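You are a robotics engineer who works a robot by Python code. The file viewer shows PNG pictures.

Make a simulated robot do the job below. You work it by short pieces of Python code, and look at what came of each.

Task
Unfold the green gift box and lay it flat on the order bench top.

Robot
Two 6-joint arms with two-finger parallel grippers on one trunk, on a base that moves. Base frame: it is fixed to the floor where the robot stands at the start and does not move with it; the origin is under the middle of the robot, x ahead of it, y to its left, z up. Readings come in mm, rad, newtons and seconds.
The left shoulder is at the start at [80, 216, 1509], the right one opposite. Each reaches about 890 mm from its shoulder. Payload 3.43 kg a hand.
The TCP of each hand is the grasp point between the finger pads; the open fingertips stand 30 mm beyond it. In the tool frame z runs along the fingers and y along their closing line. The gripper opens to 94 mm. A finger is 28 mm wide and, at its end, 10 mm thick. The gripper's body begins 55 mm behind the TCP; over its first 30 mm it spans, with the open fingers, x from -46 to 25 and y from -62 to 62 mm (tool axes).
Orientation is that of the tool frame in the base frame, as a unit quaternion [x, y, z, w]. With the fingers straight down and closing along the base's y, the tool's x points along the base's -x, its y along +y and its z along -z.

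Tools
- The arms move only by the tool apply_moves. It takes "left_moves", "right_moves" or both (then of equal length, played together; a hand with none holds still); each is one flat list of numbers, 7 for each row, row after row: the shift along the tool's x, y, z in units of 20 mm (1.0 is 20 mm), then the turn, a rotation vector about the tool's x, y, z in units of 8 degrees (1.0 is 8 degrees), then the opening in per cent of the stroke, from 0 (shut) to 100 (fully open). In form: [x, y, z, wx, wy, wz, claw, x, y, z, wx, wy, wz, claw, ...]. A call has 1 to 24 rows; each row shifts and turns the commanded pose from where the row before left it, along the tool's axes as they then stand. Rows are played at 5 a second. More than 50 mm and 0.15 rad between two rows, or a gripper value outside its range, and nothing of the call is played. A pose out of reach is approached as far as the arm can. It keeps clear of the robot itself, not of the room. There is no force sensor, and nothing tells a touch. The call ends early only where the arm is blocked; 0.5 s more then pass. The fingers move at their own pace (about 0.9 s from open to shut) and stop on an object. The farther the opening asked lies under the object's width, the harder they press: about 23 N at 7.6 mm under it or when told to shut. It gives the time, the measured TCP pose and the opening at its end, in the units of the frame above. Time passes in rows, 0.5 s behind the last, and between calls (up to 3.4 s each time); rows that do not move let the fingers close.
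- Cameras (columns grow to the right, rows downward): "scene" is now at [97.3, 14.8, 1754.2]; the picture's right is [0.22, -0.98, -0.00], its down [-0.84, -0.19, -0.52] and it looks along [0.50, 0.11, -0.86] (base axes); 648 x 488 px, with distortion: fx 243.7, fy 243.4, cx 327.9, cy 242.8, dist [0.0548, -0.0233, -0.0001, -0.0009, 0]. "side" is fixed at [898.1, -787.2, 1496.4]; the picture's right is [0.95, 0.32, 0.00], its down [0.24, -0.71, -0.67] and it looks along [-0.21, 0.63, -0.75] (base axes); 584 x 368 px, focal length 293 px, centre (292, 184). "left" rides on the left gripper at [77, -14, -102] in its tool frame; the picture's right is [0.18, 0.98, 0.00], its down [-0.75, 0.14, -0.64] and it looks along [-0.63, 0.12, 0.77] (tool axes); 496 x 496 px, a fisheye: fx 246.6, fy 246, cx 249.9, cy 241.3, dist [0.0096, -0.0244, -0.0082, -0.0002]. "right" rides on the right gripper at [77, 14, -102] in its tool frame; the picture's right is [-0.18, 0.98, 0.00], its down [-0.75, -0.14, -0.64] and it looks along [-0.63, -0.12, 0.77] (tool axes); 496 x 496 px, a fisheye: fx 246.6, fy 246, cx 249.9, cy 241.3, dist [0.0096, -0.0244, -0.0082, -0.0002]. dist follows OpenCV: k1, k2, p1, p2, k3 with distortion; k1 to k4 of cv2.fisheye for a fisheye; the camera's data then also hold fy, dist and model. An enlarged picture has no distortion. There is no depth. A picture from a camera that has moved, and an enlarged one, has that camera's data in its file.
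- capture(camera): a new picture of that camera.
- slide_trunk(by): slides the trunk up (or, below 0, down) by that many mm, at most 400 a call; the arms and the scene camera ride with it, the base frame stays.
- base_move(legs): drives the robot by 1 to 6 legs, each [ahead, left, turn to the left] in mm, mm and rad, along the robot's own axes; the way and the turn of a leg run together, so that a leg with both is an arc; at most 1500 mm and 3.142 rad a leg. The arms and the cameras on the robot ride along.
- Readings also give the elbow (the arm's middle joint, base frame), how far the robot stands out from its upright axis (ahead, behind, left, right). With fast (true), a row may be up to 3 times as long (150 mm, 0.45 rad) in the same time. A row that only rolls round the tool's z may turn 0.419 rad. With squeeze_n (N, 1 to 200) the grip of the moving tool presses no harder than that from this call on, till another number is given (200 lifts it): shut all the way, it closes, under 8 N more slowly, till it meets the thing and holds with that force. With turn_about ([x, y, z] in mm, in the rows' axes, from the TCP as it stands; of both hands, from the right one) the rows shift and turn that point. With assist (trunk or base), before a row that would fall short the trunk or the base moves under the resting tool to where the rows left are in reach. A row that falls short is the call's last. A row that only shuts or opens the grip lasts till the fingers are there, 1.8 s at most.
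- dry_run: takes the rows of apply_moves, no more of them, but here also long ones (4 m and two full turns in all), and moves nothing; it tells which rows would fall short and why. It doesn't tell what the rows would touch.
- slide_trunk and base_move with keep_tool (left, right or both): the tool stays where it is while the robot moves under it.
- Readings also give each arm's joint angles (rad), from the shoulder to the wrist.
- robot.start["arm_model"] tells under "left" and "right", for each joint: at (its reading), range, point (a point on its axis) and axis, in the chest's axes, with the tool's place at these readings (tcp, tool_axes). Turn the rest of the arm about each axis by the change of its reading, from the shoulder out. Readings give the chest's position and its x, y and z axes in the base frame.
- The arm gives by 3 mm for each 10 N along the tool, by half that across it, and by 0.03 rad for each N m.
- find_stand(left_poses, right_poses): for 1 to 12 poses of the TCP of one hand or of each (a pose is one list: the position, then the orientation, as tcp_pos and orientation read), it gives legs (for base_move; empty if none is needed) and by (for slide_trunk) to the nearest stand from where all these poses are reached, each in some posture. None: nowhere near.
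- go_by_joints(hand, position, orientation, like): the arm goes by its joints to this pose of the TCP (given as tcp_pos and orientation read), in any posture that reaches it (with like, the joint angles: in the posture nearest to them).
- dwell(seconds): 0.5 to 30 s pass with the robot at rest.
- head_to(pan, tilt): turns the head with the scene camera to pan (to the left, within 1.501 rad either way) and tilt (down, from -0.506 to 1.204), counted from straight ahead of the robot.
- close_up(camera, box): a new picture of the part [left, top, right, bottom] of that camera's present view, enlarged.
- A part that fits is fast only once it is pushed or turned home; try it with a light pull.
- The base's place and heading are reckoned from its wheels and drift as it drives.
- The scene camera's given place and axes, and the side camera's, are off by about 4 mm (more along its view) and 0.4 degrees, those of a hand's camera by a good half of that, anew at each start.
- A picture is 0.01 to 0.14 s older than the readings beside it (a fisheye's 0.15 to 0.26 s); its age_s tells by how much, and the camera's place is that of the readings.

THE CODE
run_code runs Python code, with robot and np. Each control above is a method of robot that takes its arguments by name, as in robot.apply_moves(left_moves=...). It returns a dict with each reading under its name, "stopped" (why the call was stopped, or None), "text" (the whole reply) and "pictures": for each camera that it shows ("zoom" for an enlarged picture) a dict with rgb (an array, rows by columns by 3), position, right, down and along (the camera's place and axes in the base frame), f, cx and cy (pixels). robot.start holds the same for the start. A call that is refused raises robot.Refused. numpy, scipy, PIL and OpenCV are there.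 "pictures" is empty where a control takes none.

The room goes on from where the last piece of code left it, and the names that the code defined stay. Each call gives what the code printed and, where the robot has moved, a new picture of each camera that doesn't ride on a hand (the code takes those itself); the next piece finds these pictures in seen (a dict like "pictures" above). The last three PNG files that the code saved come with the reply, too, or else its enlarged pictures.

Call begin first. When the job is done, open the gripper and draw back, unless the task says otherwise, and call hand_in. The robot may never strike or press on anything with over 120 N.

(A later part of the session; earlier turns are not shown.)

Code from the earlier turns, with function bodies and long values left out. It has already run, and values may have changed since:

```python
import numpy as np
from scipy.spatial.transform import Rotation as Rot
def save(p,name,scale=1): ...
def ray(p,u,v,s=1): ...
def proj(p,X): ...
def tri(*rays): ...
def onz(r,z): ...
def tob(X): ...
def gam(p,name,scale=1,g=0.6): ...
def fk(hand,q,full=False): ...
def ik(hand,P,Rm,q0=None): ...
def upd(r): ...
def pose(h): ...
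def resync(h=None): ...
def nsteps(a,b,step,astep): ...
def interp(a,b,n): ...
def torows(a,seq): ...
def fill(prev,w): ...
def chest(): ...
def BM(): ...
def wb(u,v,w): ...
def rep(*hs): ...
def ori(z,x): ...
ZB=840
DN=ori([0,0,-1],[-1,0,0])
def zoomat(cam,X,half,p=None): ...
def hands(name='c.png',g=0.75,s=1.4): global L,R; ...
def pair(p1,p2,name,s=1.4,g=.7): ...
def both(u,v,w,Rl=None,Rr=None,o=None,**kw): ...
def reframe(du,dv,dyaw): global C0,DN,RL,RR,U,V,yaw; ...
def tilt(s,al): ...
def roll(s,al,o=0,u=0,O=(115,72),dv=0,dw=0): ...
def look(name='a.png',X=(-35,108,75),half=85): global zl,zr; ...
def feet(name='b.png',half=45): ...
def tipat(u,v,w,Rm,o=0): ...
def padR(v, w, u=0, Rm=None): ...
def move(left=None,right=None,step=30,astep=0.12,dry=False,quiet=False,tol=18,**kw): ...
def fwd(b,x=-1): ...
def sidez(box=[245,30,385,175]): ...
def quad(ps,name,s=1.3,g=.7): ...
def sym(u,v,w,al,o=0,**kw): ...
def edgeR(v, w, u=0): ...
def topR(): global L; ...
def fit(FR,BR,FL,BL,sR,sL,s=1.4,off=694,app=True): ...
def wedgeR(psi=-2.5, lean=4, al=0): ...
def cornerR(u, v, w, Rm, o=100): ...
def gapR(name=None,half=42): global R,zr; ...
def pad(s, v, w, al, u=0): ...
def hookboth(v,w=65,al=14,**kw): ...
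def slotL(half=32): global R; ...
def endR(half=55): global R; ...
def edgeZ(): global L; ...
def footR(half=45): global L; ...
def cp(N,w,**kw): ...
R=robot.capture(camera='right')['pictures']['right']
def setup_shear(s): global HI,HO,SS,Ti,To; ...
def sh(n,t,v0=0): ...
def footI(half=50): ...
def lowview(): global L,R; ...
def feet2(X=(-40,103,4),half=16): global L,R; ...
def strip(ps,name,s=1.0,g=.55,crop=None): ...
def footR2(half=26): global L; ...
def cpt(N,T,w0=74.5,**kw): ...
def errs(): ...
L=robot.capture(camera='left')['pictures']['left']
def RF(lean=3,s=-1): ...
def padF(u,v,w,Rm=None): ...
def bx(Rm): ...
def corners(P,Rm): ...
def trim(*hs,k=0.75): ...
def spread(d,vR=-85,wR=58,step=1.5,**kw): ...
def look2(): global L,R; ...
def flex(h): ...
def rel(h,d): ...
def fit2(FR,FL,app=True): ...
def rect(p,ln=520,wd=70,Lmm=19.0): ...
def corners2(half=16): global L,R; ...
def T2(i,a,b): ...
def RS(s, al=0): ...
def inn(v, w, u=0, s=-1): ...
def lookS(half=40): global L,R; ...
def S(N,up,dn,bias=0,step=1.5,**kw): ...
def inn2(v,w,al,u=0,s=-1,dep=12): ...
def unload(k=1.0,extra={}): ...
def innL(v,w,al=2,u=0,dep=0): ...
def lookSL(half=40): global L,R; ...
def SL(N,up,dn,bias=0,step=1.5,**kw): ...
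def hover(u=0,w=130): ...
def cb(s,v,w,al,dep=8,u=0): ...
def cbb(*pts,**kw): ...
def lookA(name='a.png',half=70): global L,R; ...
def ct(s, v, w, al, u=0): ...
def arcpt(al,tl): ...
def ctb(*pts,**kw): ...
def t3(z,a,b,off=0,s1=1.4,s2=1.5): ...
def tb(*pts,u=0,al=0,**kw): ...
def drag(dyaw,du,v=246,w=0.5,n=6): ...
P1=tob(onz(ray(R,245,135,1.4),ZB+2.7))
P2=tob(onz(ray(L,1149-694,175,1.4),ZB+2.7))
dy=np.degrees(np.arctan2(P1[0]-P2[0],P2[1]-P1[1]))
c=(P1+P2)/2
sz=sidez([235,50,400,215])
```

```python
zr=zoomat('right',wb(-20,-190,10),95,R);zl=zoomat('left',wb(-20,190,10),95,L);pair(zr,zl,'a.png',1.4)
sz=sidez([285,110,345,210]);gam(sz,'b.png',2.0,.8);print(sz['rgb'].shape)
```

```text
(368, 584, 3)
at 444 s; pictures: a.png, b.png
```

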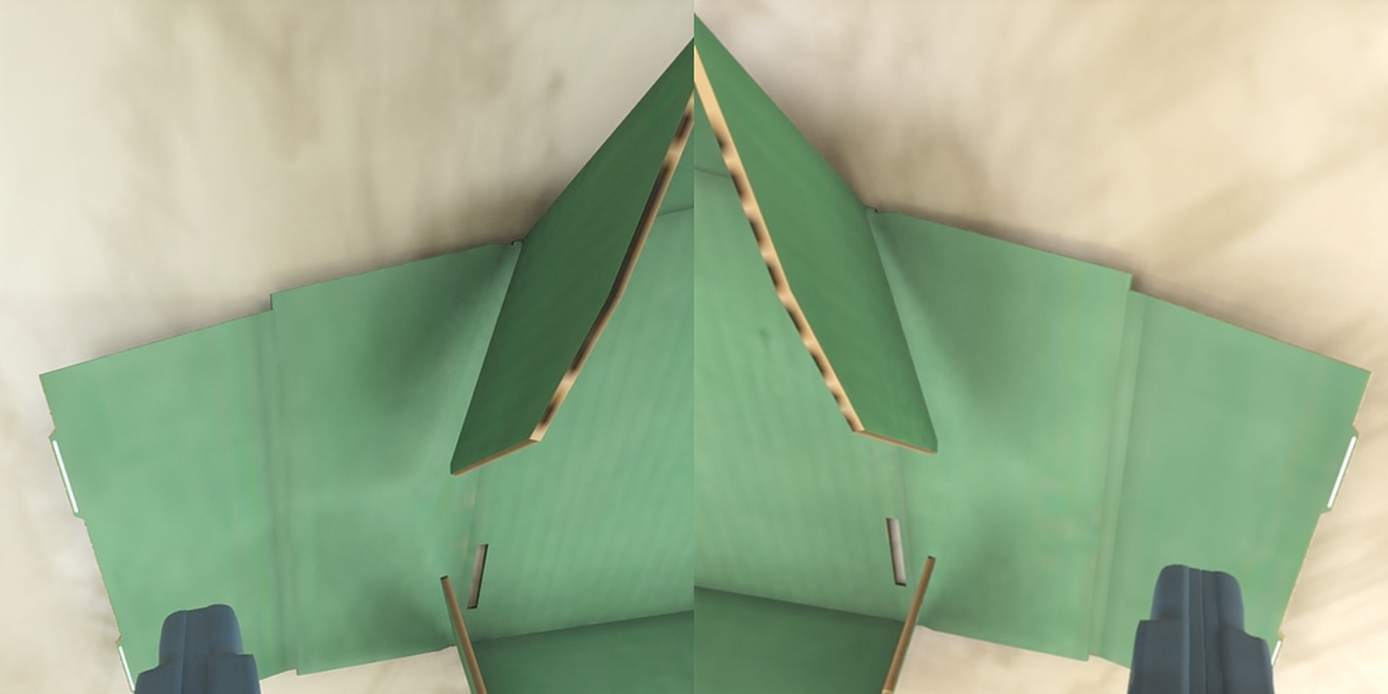

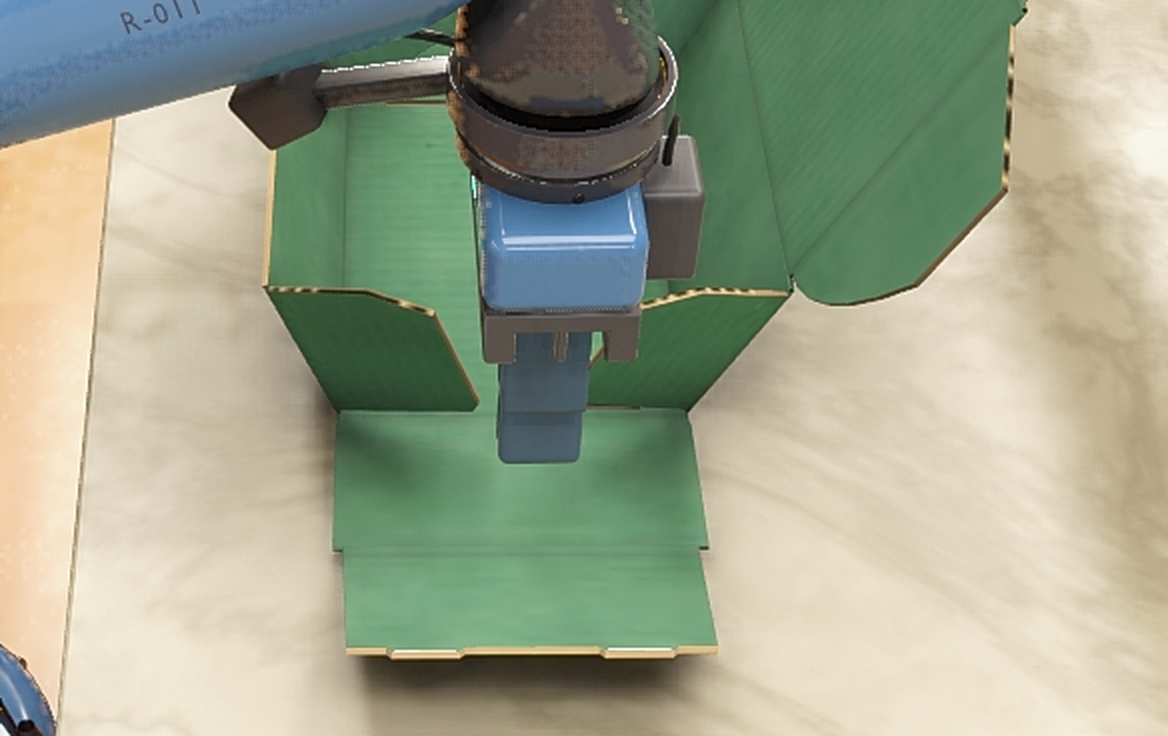

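```python
for n,a,b in [('floor hinge front',(513,243),(339,411)),('floor hinge back',(456,646),(688,410)),('O front',(271,294),(333,549)),('O back',(298,674),(708,547)),('free front',(40,376),(346,650)),('ear tip bottom',(452,470),(478,405)),('ear tip top',(535,440),(432,312))]:
    print(n,t3(zr,a,b,0,1.4,2.0))
```

```text
floor hinge front (array([ -76.4, -119.5,   16.5]), array([0.5, 0.5]))
floor hinge back (array([  70.9, -110.8,    8.4]), array([1.1, 1.1]))
O front (array([ -76.4, -192.6,   11.1]), array([0.7, 0.7]))
O back (array([  73.1, -189.9,   10.3]), array([0.3, 0.3]))
free front (array([ -68.2, -267.4,   39.2]), array([0.8, 0.8]))
ear tip bottom (array([ -19.3, -136.1,   36.5]), array([0.5, 0.5]))
ear tip top (array([ -38. , -138.1,   89.4]), array([0., 0.]))
at 444 s; pictures: none, as the robot has not moved
```

```python
def onv(r,v):
    o,d=r;o2=BM().T@(o-wb(0,0,0));d2=BM().T@d;t=(v-o2[1])/d2[1];return (o2+t*d2).round(1)
for n,p in [('front top',(266,287)),('back top',(792,290)),('front foot',(339,411)),('back foot',(688,410))]:
    print(n,onv(ray(sz,*p,2.0),-111))
def earpath(s,fb,beta,psis,r=50,w=42):
    # s side, fb -1 front / +1 back, beta wall tilt; returns tip-centre points
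    b=np.radians(beta);H0=np.array([fb*75.5,s*110.,1.5]);d=np.array([fb*np.sin(b),0,np.cos(b)]);e0=np.array([-fb*np.cos(b),0,np.sin(b)]);e1=np.array([0,s,0.])
    out=[]
    for ps in np.radians(psis):
        e=np.cos(ps)*e0+np.sin(ps)*e1;n=np.sin(ps)*e0-np.cos(ps)*e1   # normal of the inner face
        sx=(w-H0[2]-r*e[2])/d[2];X=H0+sx*d+r*e
        nh=n[:2]/np.linalg.norm(n[:2]);off=1.4/np.linalg.norm(n[:2])+14*abs(nh[0])+8.5*abs(nh[1])
        out.append(np.array([X[0]+off*nh[0],X[1]+off*nh[1],w]))
    return out
print(np.round(earpath(-1,-1,20,[5,23,45,70,90,102]),0));print(np.round(earpath(-1,1,34,[5,23,45,70,90,102],w=48),0))
```

```text
front top [-104.9 -111.    78. ]
back top [ 106.9 -111.    77.8]
front foot [ -77.3 -111.     8.1]
back foot [  71.5 -111.     9.9]
[[ -36. -103.   42.]
 [ -36. -116.   42.]
 [ -41. -133.   42.]
 [ -56. -151.   42.]
 [ -75. -160.   42.]
 [ -85. -163.   42.]]
[[  46. -103.   48.]
 [  47. -116.   48.]
 [  53. -132.   48.]
 [  70. -150.   48.]
 [  91. -160.   48.]
 [ 103. -163.   48.]]
at 444 s; pictures: none, as the robot has not moved
```

```python
trim('left','right')
TH=tilt(1,10)
move(left=[tipat(0,150,125,DN),tipat(0,38,120,TH)],right=[tipat(-10,-170,125,DN),tipat(-30,-98,120,DN)],quiet=True)
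move(left=[tipat(0,38,10,TH)],right=[tipat(-32,-98,42,DN)],step=15,quiet=True)
move(left=[tipat(0,38,-2.5,TH)],step=3)
pf=earpath(-1,-1,20,[23,35,50,65,80,90,101])
move(right=[tipat(*p,DN) for p in pf],step=5)
hands();gam(sidez([235,70,385,215]),'b.png',1.5,.8)
```

```text
left at [-0.5 43.9 33.7] err [-0.5  0.6  6.7] rot [ 0.4  0.  -0.2] w 0.0 q [-0.34  0.34  0.    1.21  0.16 -1.5   0.29]
right at [ -83.3 -161.9   72.5] err [0.5 0.6 0.5] rot [-0.4 -0.1 -0.2] w 0.0 q [-0.11  0.    0.    1.78 -0.   -1.78  0.15]
at 454 s; pictures: scene, side, c.png, b.png
```

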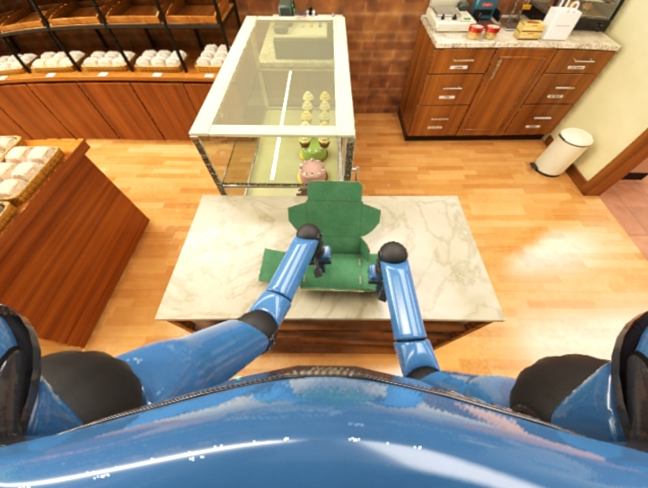

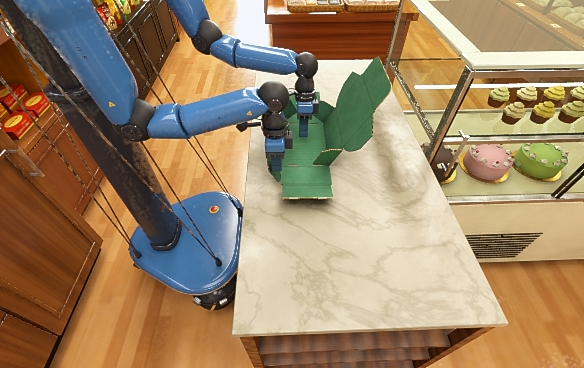

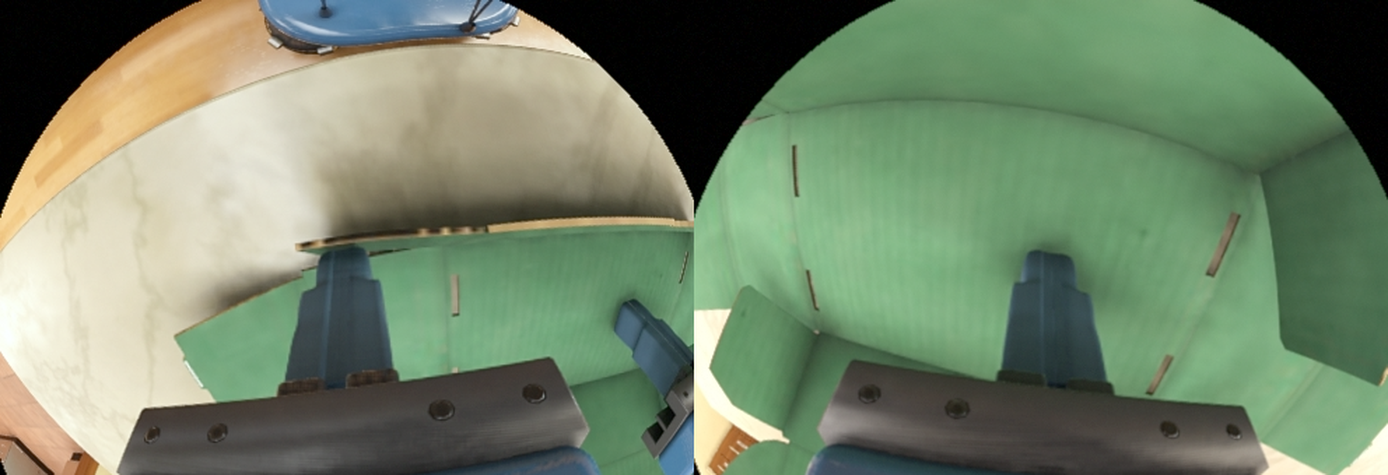

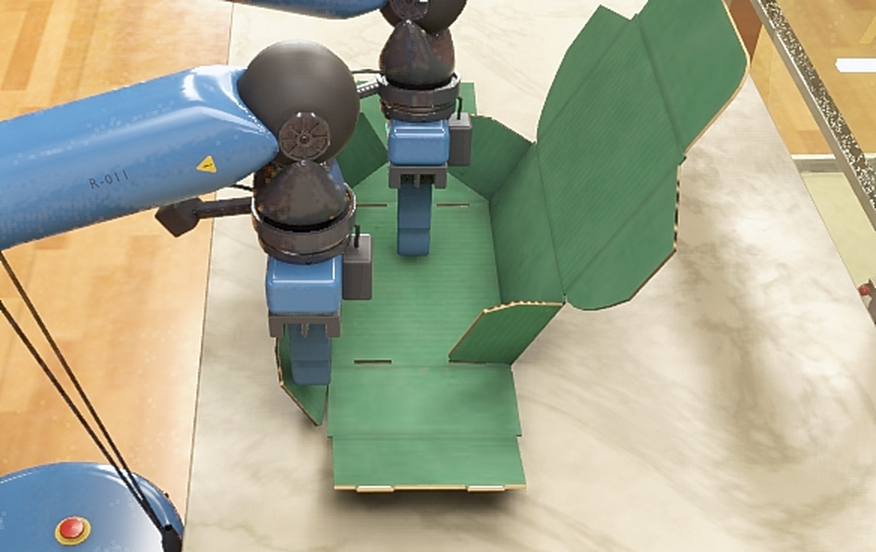

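```python
z1=zoomat('right',wb(-100,-115,70),90)
move(right=[tipat(-55,-162,42,DN)],step=6)
z2=zoomat('right',wb(-100,-115,70),90)
pair(z1,z2,'a.png',1.5,.7)
```

```text
right at [ -55.5 -162.4   71.8] err [-0.5 -0.4 -0.2] rot [-0.4 -0.1 -0.2] w 0.0 q [-0.1   0.08  0.    1.69 -0.   -1.77  0.14]
at 455 s; pictures: scene, side, a.png
```

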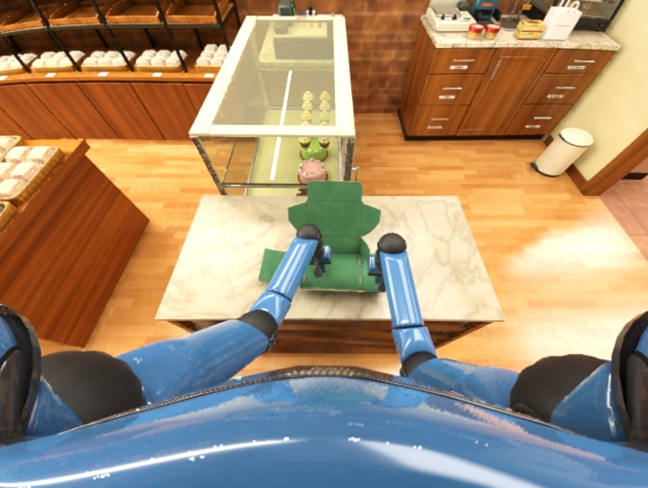

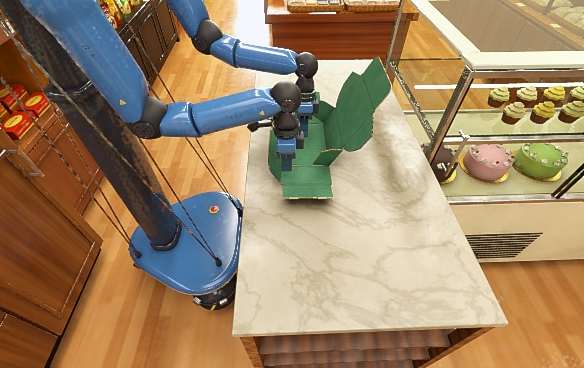

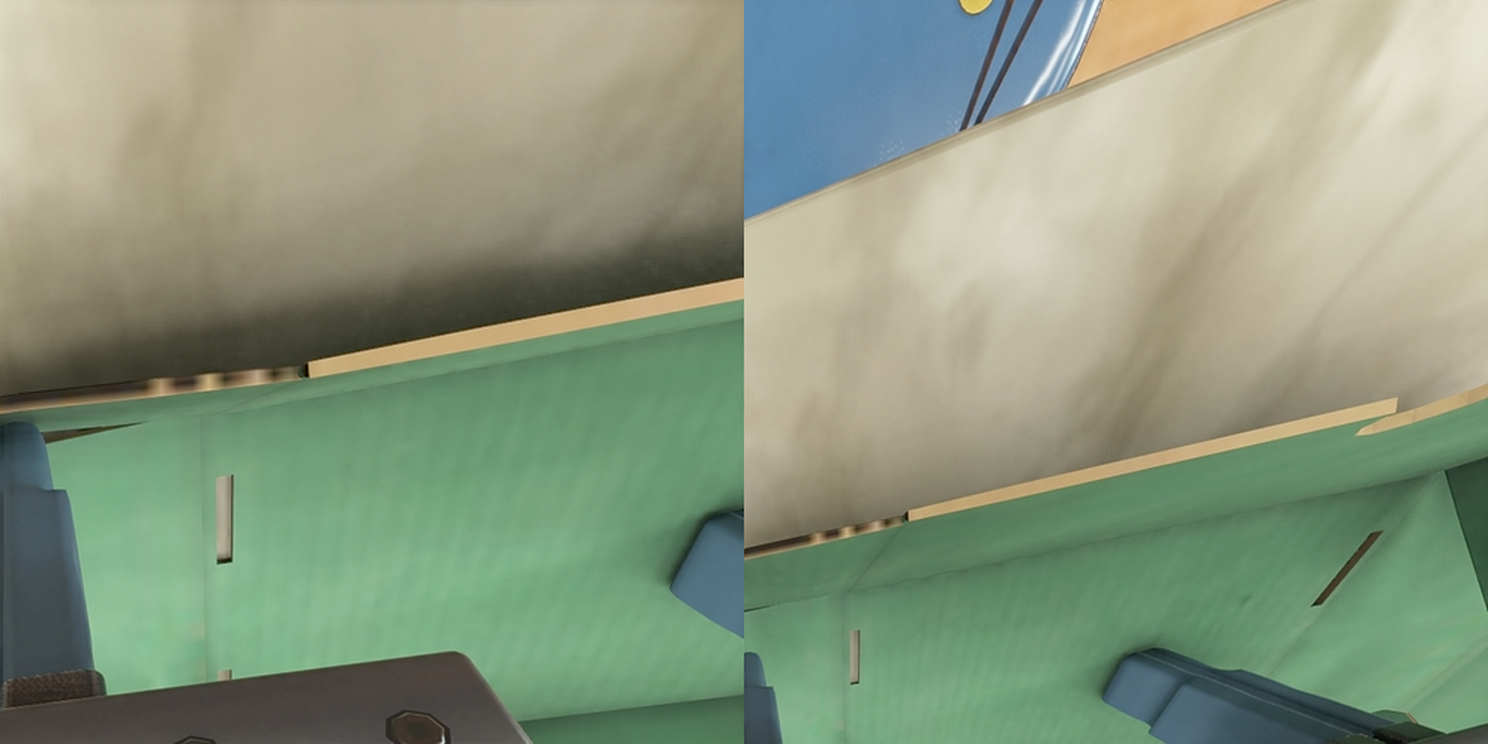

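```python
F15=fwd(15)
pb=earpath(-1,1,27,[10,23,35,50,65,80,90,102],w=46)
print(np.round(pb,0))
move(right=[tipat(-25,-135,50,DN),tipat(-5,-100,46,fwd(8)),tipat(30,-98,46,F15)],step=12,quiet=True)
move(right=[tipat(*p,F15) for p in pb],step=5)
hands();gam(sidez([235,70,385,215]),'b.png',1.5,.8)
z1=zoomat('right',wb(105,-115,60),70);gam(z1,'a.png',1.4,.7)
```

```text
[[  41. -107.   46.]
 [  41. -116.   46.]
 [  44. -125.   46.]
 [  49. -136.   46.]
 [  59. -147.   46.]
 [  72. -156.   46.]
 [  83. -160.   46.]
 [  93. -163.   46.]]
right at [  86.5 -163.9   76.2] err [ 1.1 -1.   1.2] rot [-0.2  0.1 -0.3] w 0.0 q [-0.07  0.33  0.    1.34 -0.03 -1.42  0.11]
at 463 s; pictures: scene, side, c.png, b.png, a.png
```

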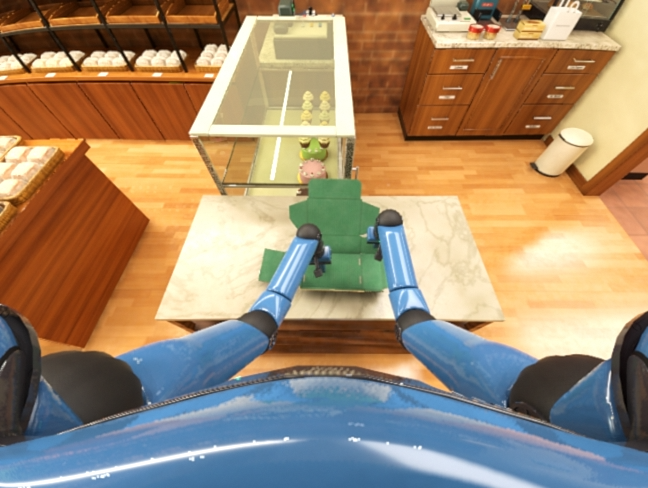

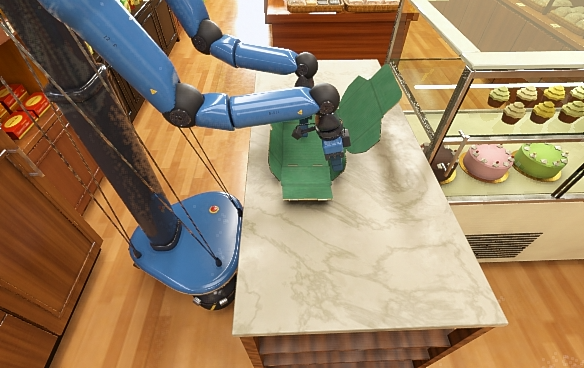

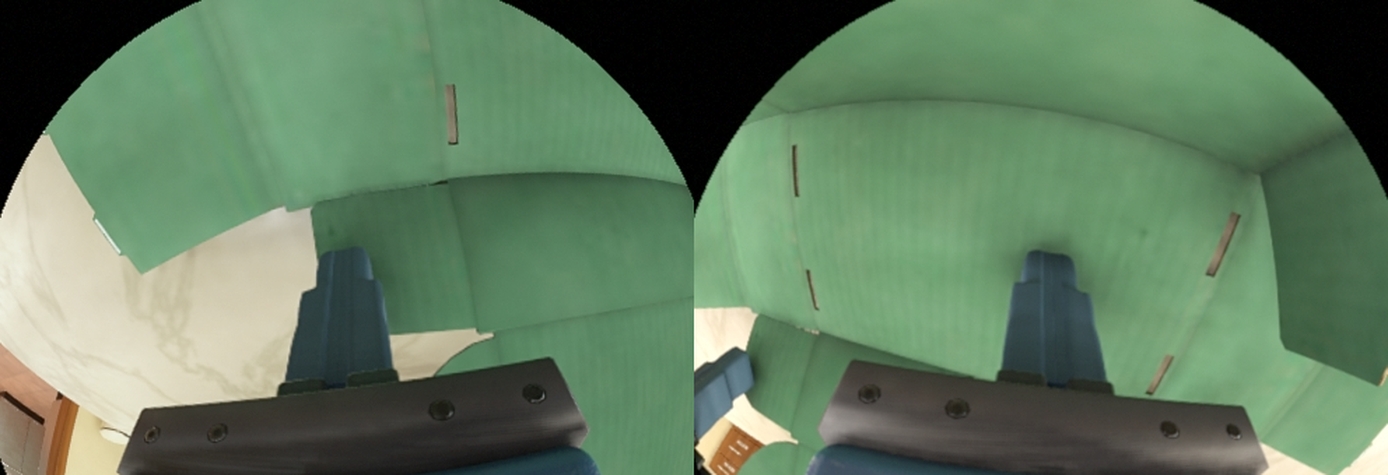

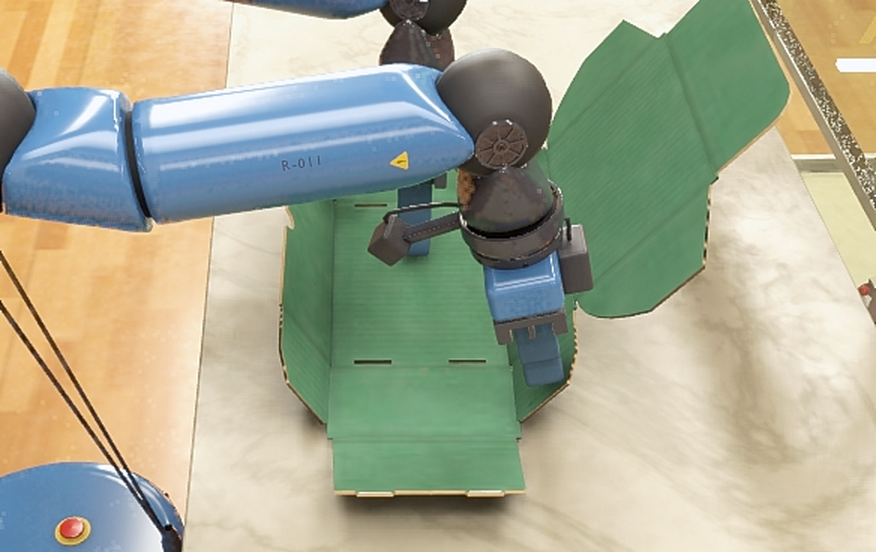

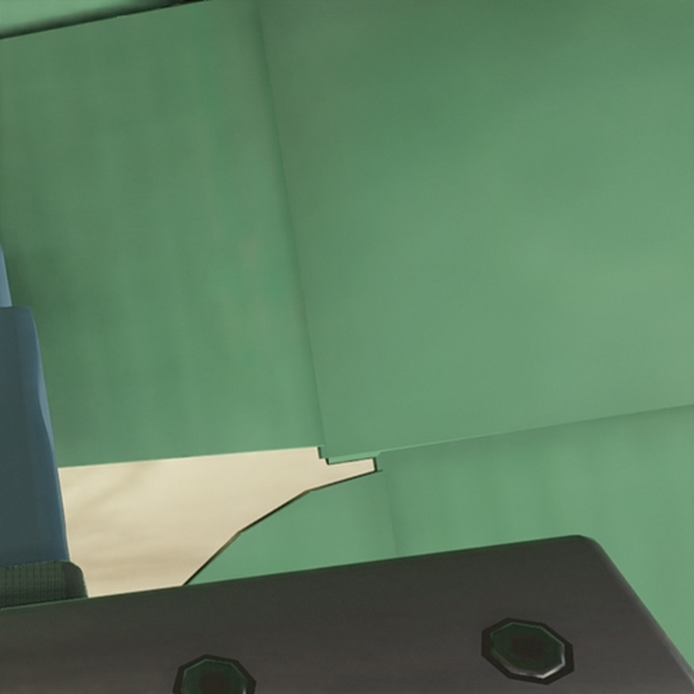

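```python
move(right=[tipat(80,-163,40,F15),tipat(68,-163,22,F15)],step=6,quiet=True)
move(right=[tipat(90,-164,20,F15)],step=3)
hands('a.png')
move(right=[tipat(60,-164,26,F15)],step=6)
hands();gam(sidez([235,70,405,215]),'b.png',1.5,.8)
```

```text
right at [  81.8 -164.9   47.6] err [-0.5 -0.9 -1.4] rot [-0.1  0.2 -0.3] w 0.0 q [-0.07  0.32  0.    1.27 -0.03 -1.34  0.11]
right at [  52.9 -164.9   54.3] err [ 0.7 -0.9 -0.7] rot [-0.2  0.1 -0.3] w 0.0 q [-0.08  0.23  0.    1.42 -0.03 -1.39  0.12]
at 468 s; pictures: scene, side, a.png, c.png, b.png
```

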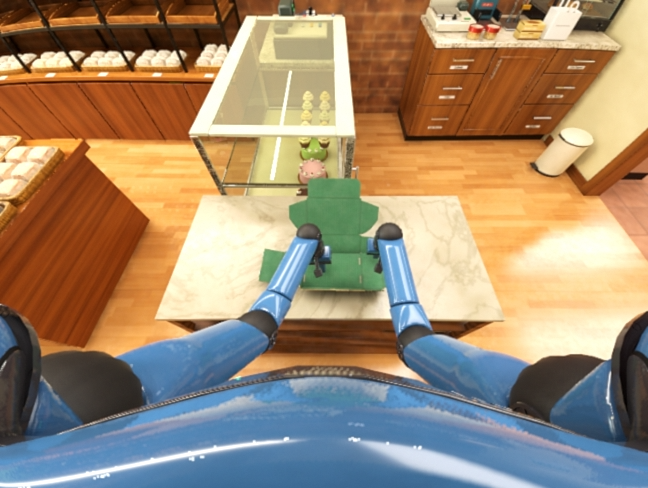

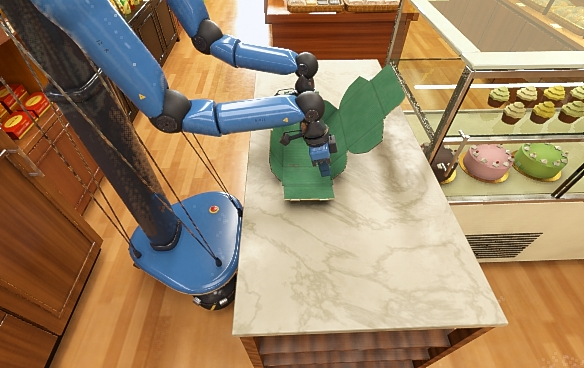

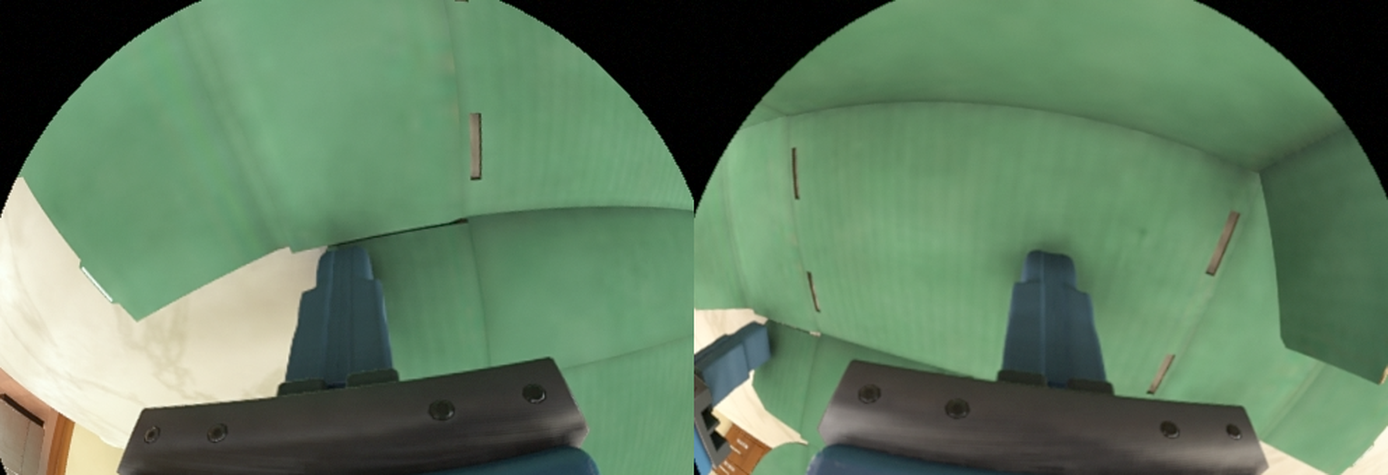

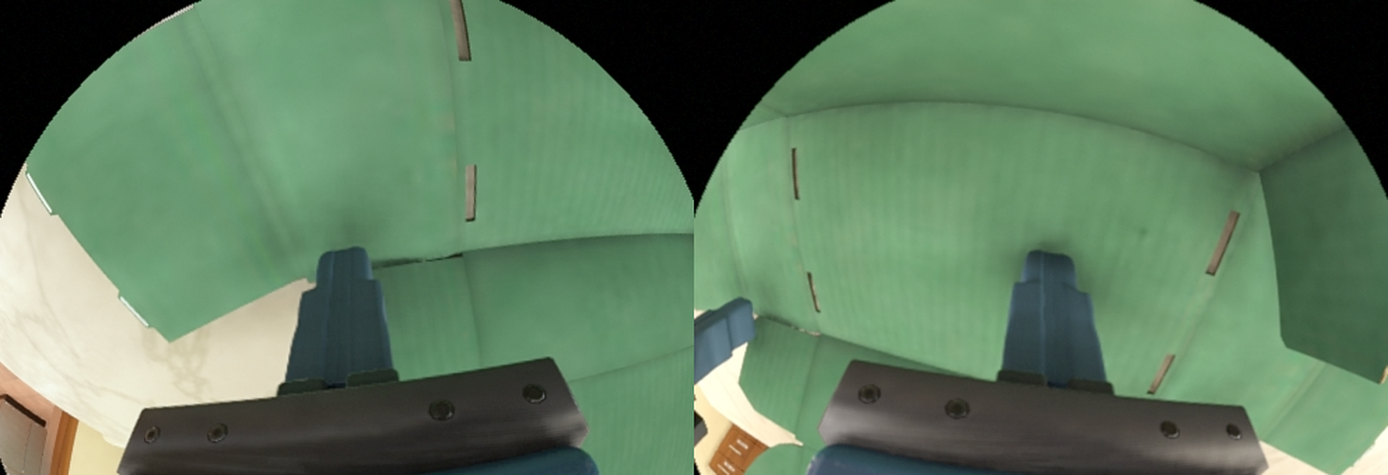

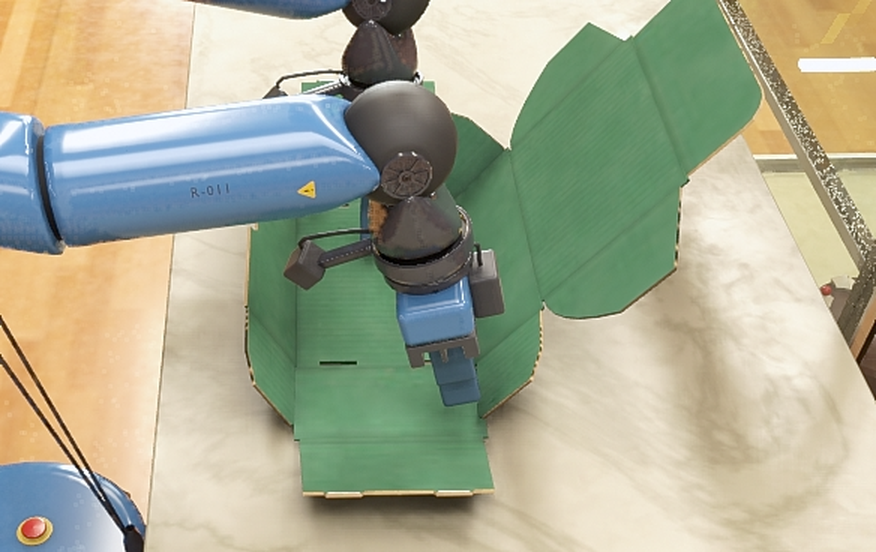

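```python
THr=tilt(-1,10)
move(right=[tipat(20,-110,30,THr),tipat(-5,-72,10,THr)],step=12,quiet=True);trim('right')
move(right=[tipat(-5,-72,-2.5,THr)],step=3)
move(left=[tipat(0,38,15,TH)],step=5,quiet=True);trim('left')
move(left=[tipat(-15,75,42,DN),tipat(-34,98,42,DN)],step=12)
pf=earpath(1,-1,22,[23,35,50,65,80,90,102])
move(left=[tipat(*p,DN) for p in pf],step=5)
z1=zoomat('left',wb(-102,115,70),90)
move(left=[tipat(-55,162,42,DN)],step=6)
z2=zoomat('left',wb(-102,115,70),90)
pair(z1,z2,'a.png',1.3,.7);hands();sz=sidez([235,70,405,215]);gam(sz,'b.png',1.5,.8)
```

```text
right at [ -4.7 -78.4  33.3] err [ 0.3 -1.2  6.3] rot [-0.3 -0.3 -0.5] w 0.0 q [-0.2   0.25  0.    1.34  0.16 -1.54  0.24]
left at [-35.1  99.   71.1] err [-1.1  1.  -0.9] rot [-0.1 -0.1 -0.3] w 0.0 q [-0.31  0.22  0.    1.51  0.   -1.73  0.27]
left at [-87.  162.9  71. ] err [-0.6  0.2 -1. ] rot [-0.  -0.2 -0.3] w 0.0 q [-0.18  0.04  0.    1.74  0.   -1.78  0.14]
left at [-55.1 162.2  72.1] err [-0.1  0.2  0.1] rot [-0.  -0.1 -0.3] w 0.0 q [-0.17  0.12  0.    1.64  0.   -1.76  0.13]
at 482 s; pictures: scene, side, a.png, c.png, b.png
```

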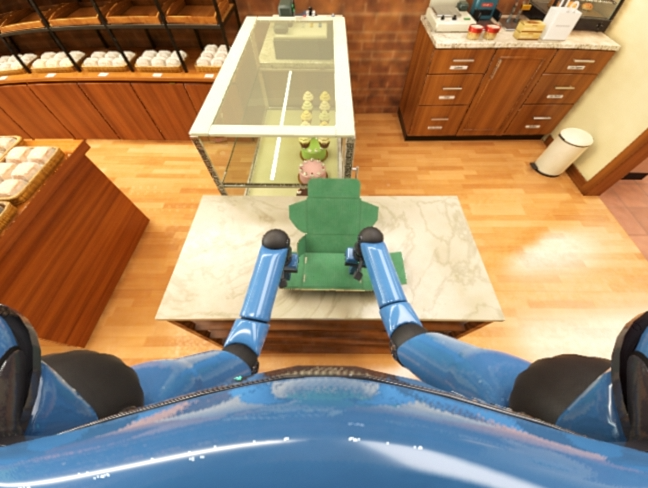

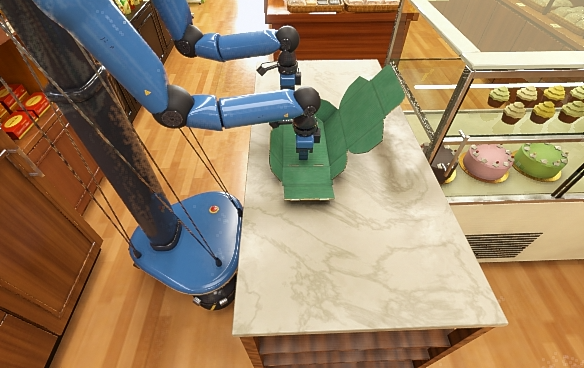

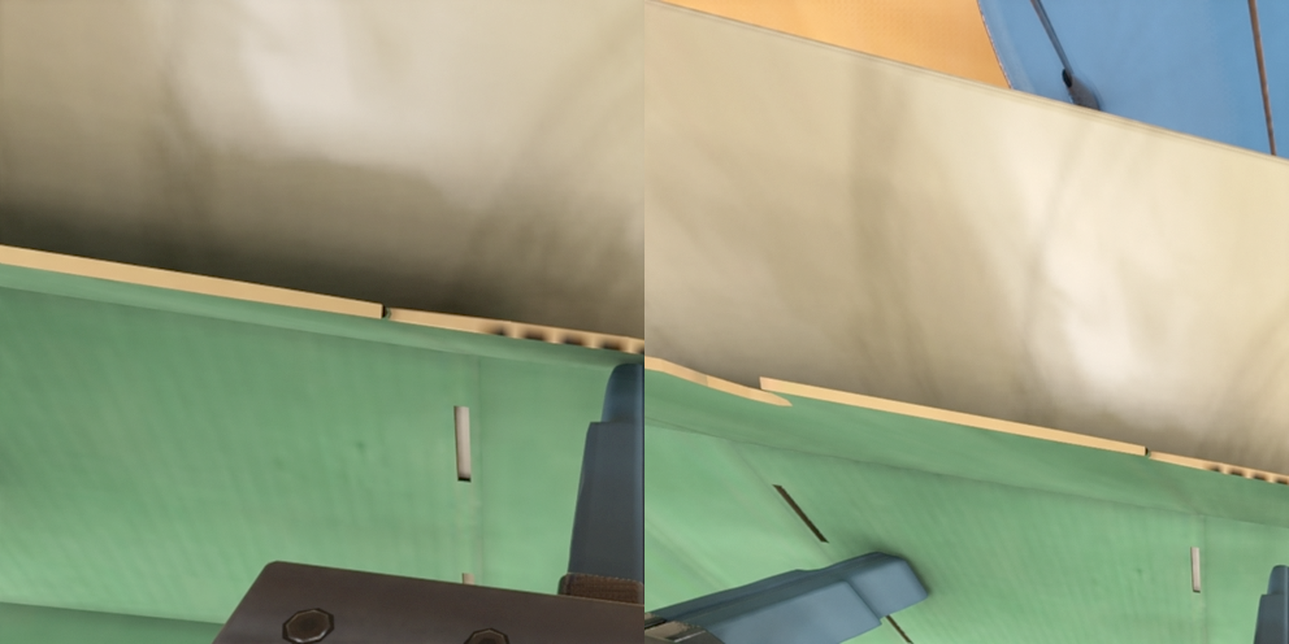

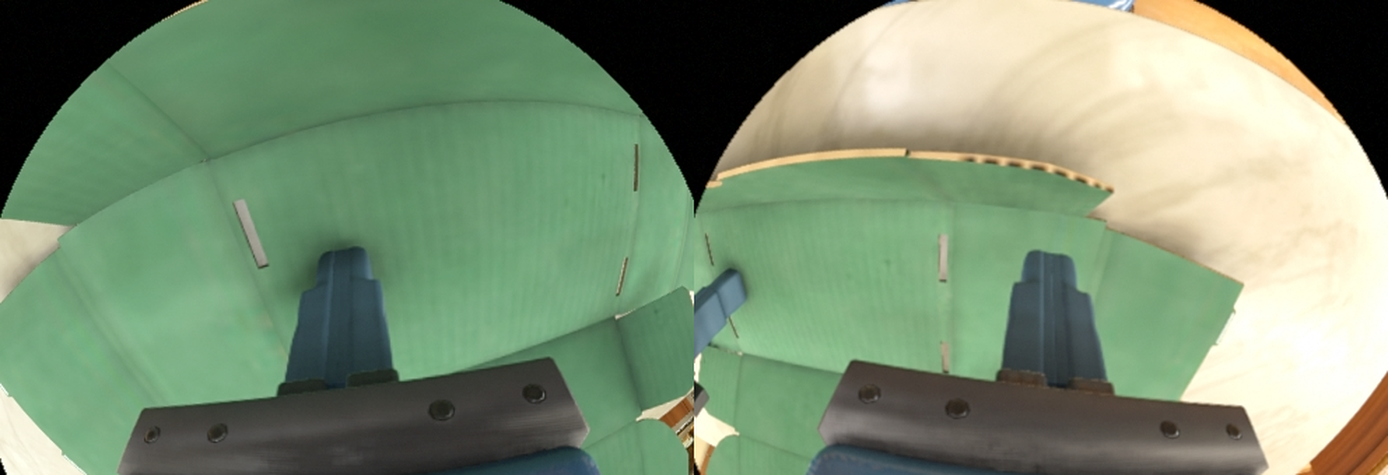

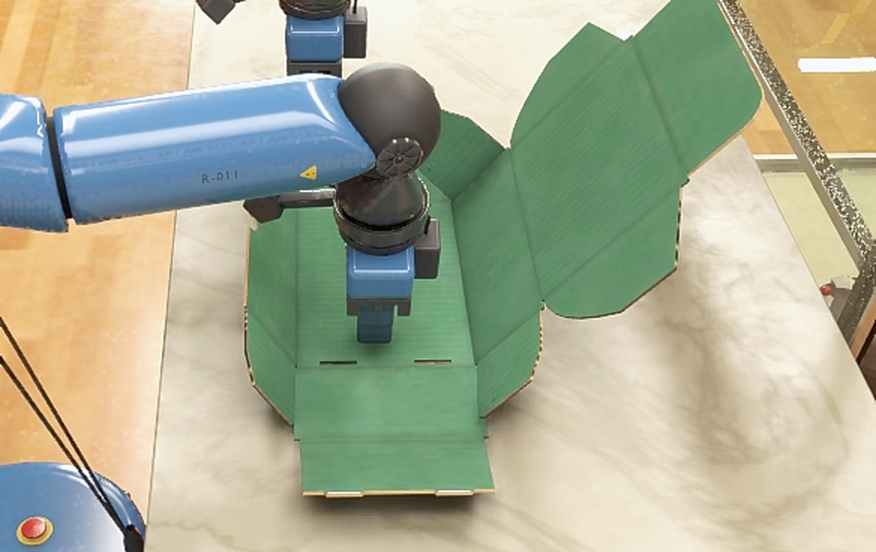

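```python
t=onv(ray(sz,543,305,1.5),-111);be=np.degrees(np.arctan2(t[0]+3-75.5,t[2]-4));print(t,be)
pb=earpath(1,1,be,[8,23,35,50,65],w=42)+earpath(1,1,be+1,[80],w=32)+earpath(1,1,be+2,[90],w=24)
print(np.round(pb,0))
move(left=[tipat(-25,135,50,DN),tipat(-5,100,44,fwd(8)),tipat(35,98,42,F15)],step=12,quiet=True)
move(left=[tipat(*p,F15) for p in pb]+[tipat(93,164,20,F15)],step=4)
hands('a.png')
move(left=[tipat(55,164,28,F15)],step=6)
hands();sz=sidez([235,70,405,215]);gam(sz,'b.png',1.5,.8)
```

```text
[ 120.2 -111.    75.1] 33.85711014166069
[[ 42. 106.  42.]
 [ 43. 116.  42.]
 [ 45. 125.  42.]
 [ 52. 136.  42.]
 [ 62. 147.  42.]
 [ 69. 156.  32.]
 [ 76. 160.  24.]]
left at [ 84.7 164.1  48.6] err [-0.6  0.1 -0.4] rot [-0.2  0.1 -0.2] w 0.0 q [-0.14  0.38  0.    1.18 -0.03 -1.31  0.11]
left at [ 47.7 163.5  56.3] err [ 0.5 -0.5 -0.7] rot [-0.1  0.1 -0.1] w 0.0 q [-0.15  0.26  0.    1.38 -0.03 -1.39  0.12]
at 493 s; pictures: scene, side, a.png, c.png, b.png
```

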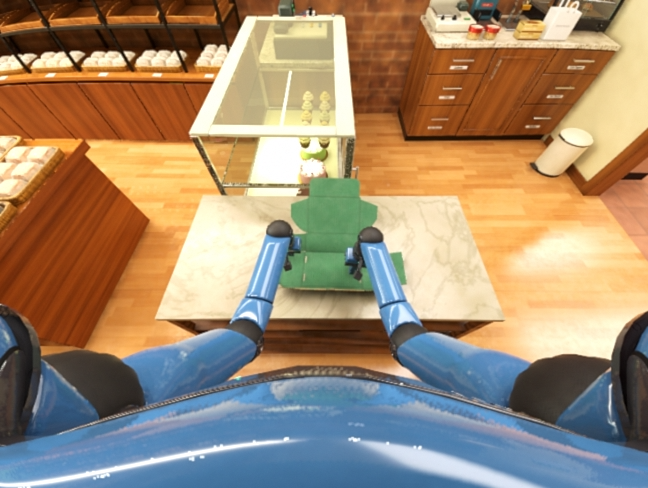

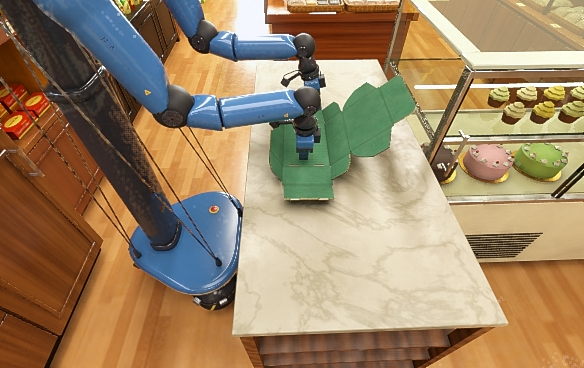

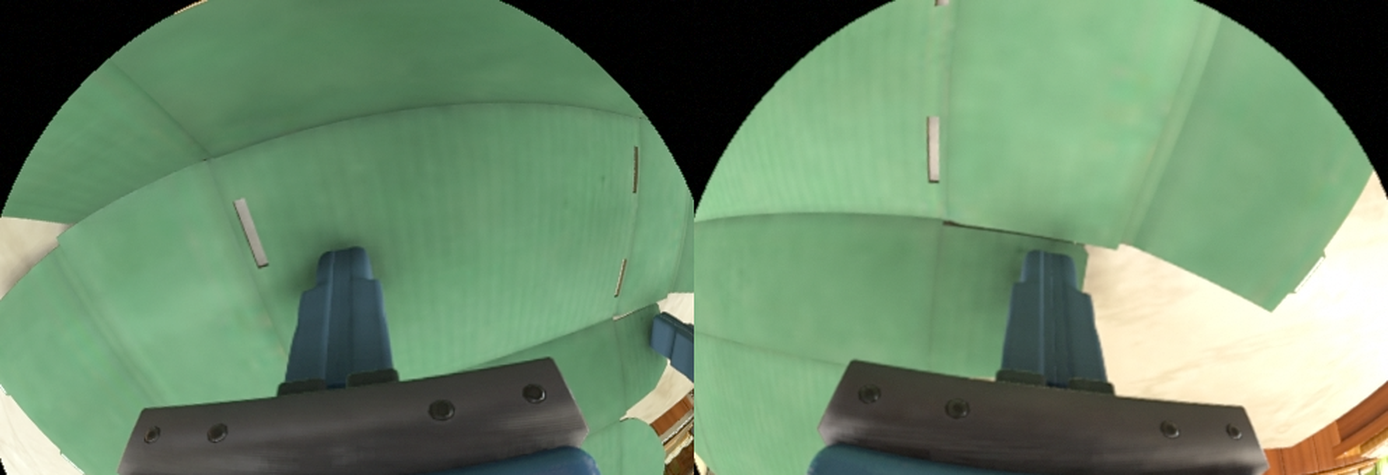

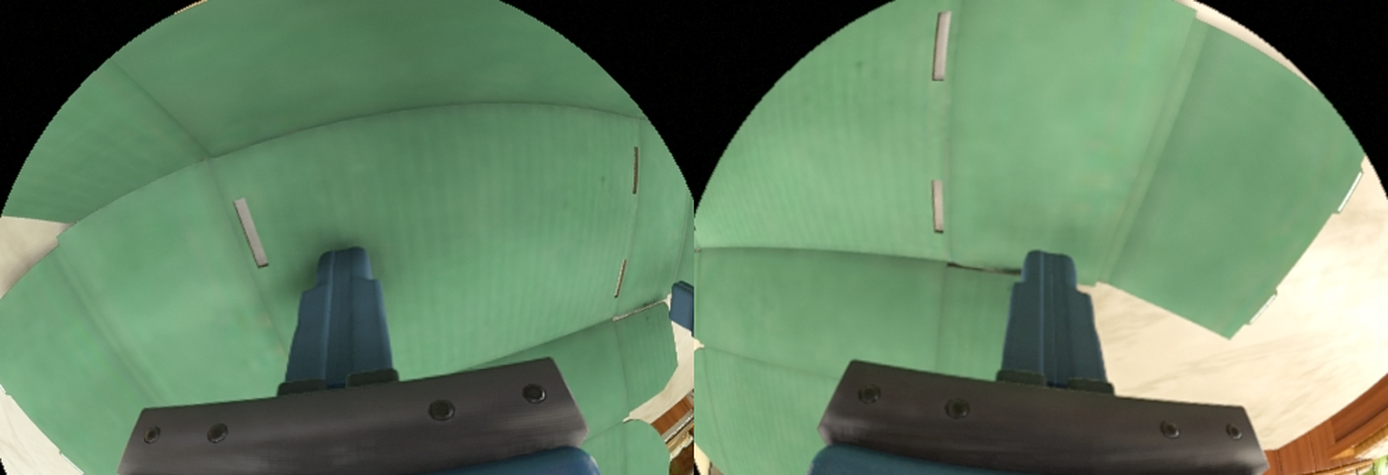

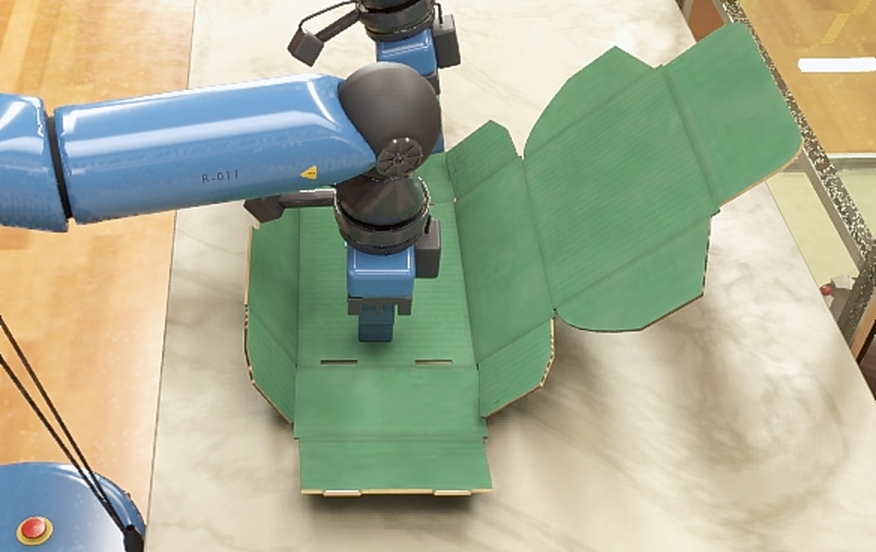

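```python
F10=fwd(10)
def wallpt(fb,beta,r,v,Rm,pre=0):
    b=np.radians(beta);X=np.array([fb*(75.5+r*np.sin(b)),v,1.5+r*np.cos(b)]);n=np.array([-fb*np.cos(b),0,np.sin(b)])
    x=BM().T@Rm[:,0];c=X+n*(1.4-pre)+14*x*np.sign(x@n if abs(x@n)>1e-6 else 1)
    return tipat(*c,Rm)
move(left=[tipat(60,110,55,F10),tipat(85,65,58,F10)],step=12,quiet=True)
move(left=[wallpt(1,b,62,65,F10) for b in (42,50,58,66,72,78)],step=4)
hands('a.png')
move(left=[tipat(126,65,9,fwd(5)),tipat(128,65,0,fwd(3))],step=3)
hands();sz=sidez([235,70,425,215]);gam(sz,'b.png',1.5,.8)
```

```text
left at [117.2  65.2  42. ] err [ 0.3  0.2 -0.9] rot [-0.1  0.1  0. ] w 0.0 q [-0.31  0.66  0.    0.7  -0.05 -1.2   0.29]
left 7 rows; worst 9.8 at 6 [126.4  65.   30. ] [-0.3   0.89  0.    0.22 -0.01 -1.03  0.27] qend [-0.3   0.89  0.    0.22 -0.01 -1.03  0.27] maxjump 0.25
Traceback (most recent call last):
  File "code122", line 10, in <module>
    move(left=[tipat(126,65,9,fwd(5)),tipat(128,65,0,fwd(3))],step=3)
    ~~~~^^^^^^^^^^^^^^^^^^^^^^^^^^^^^^^^^^^^^^^^^^^^^^^^^^^^^^^^^^^^^
  File "code31", line 24, in move
    if not ok: raise RuntimeError('out of reach; not moved')
               ^^^^^^^^^^^^^^^^^^^^^^^^^^^^^^^^^^^^^^^^^^^^^
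RuntimeError: out of reach; not moved
at 500 s; pictures: scene, side, a.png
```

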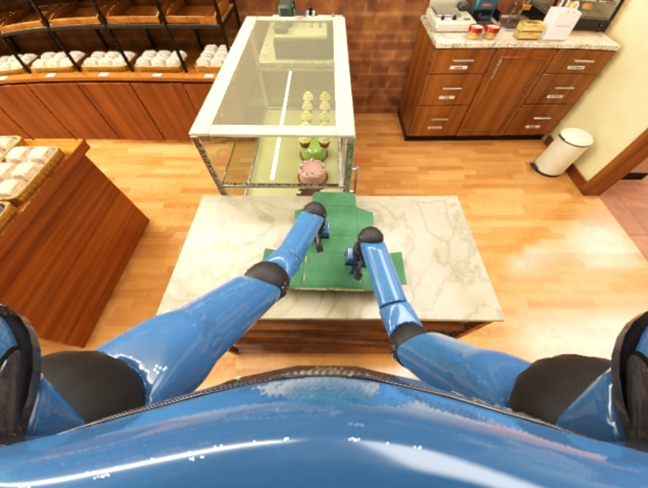

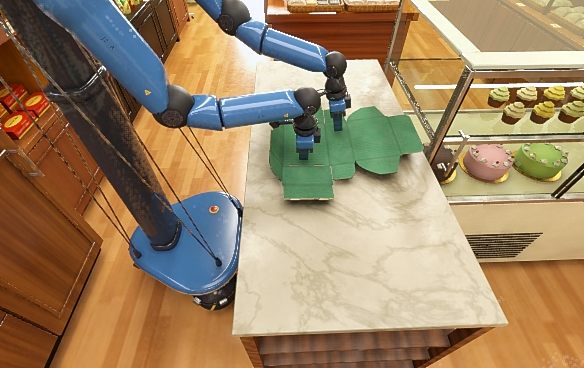

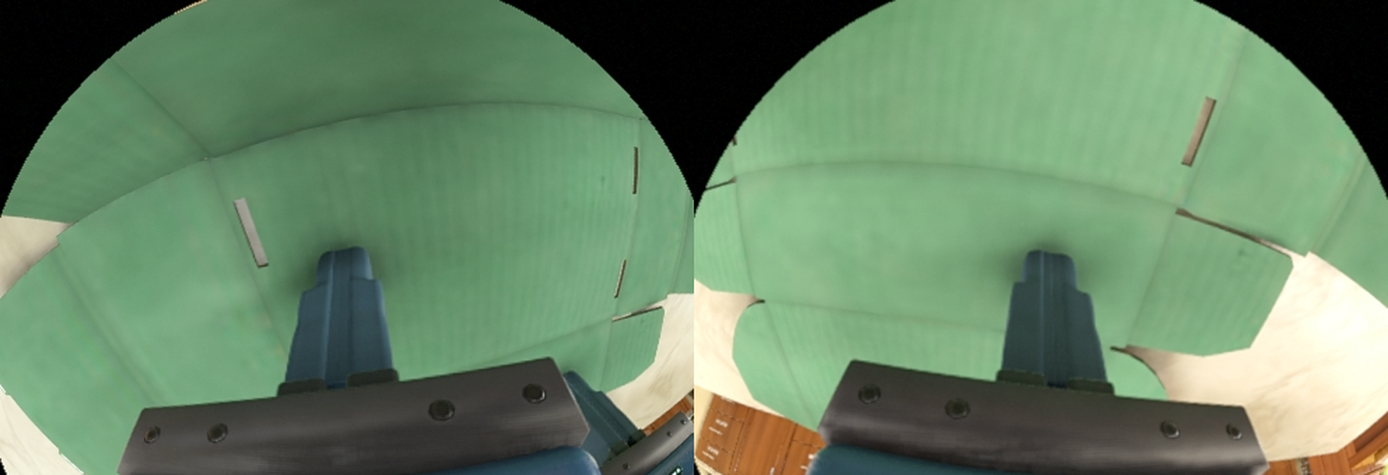

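```python
move(left=[tipat(128,65,3.0,fwd(12))],step=3)
hands();sz=sidez([325,85,445,195]);gam(sz,'b.png',1.8,.8)
z=robot.close_up(camera='scene',box=[265,165,415,275])['pictures']['zoom'];gam(z,'a.png',1.5,.8)
```

```text
left at [120.9  63.   36.1] err [-0.9 -2.   3.8] rot [ 0.   0.6 -0.2] w 0.0 q [-0.31  0.68  0.    0.64 -0.06 -1.13  0.3 ]
at 501 s; pictures: scene, side, c.png, b.png, a.png
```

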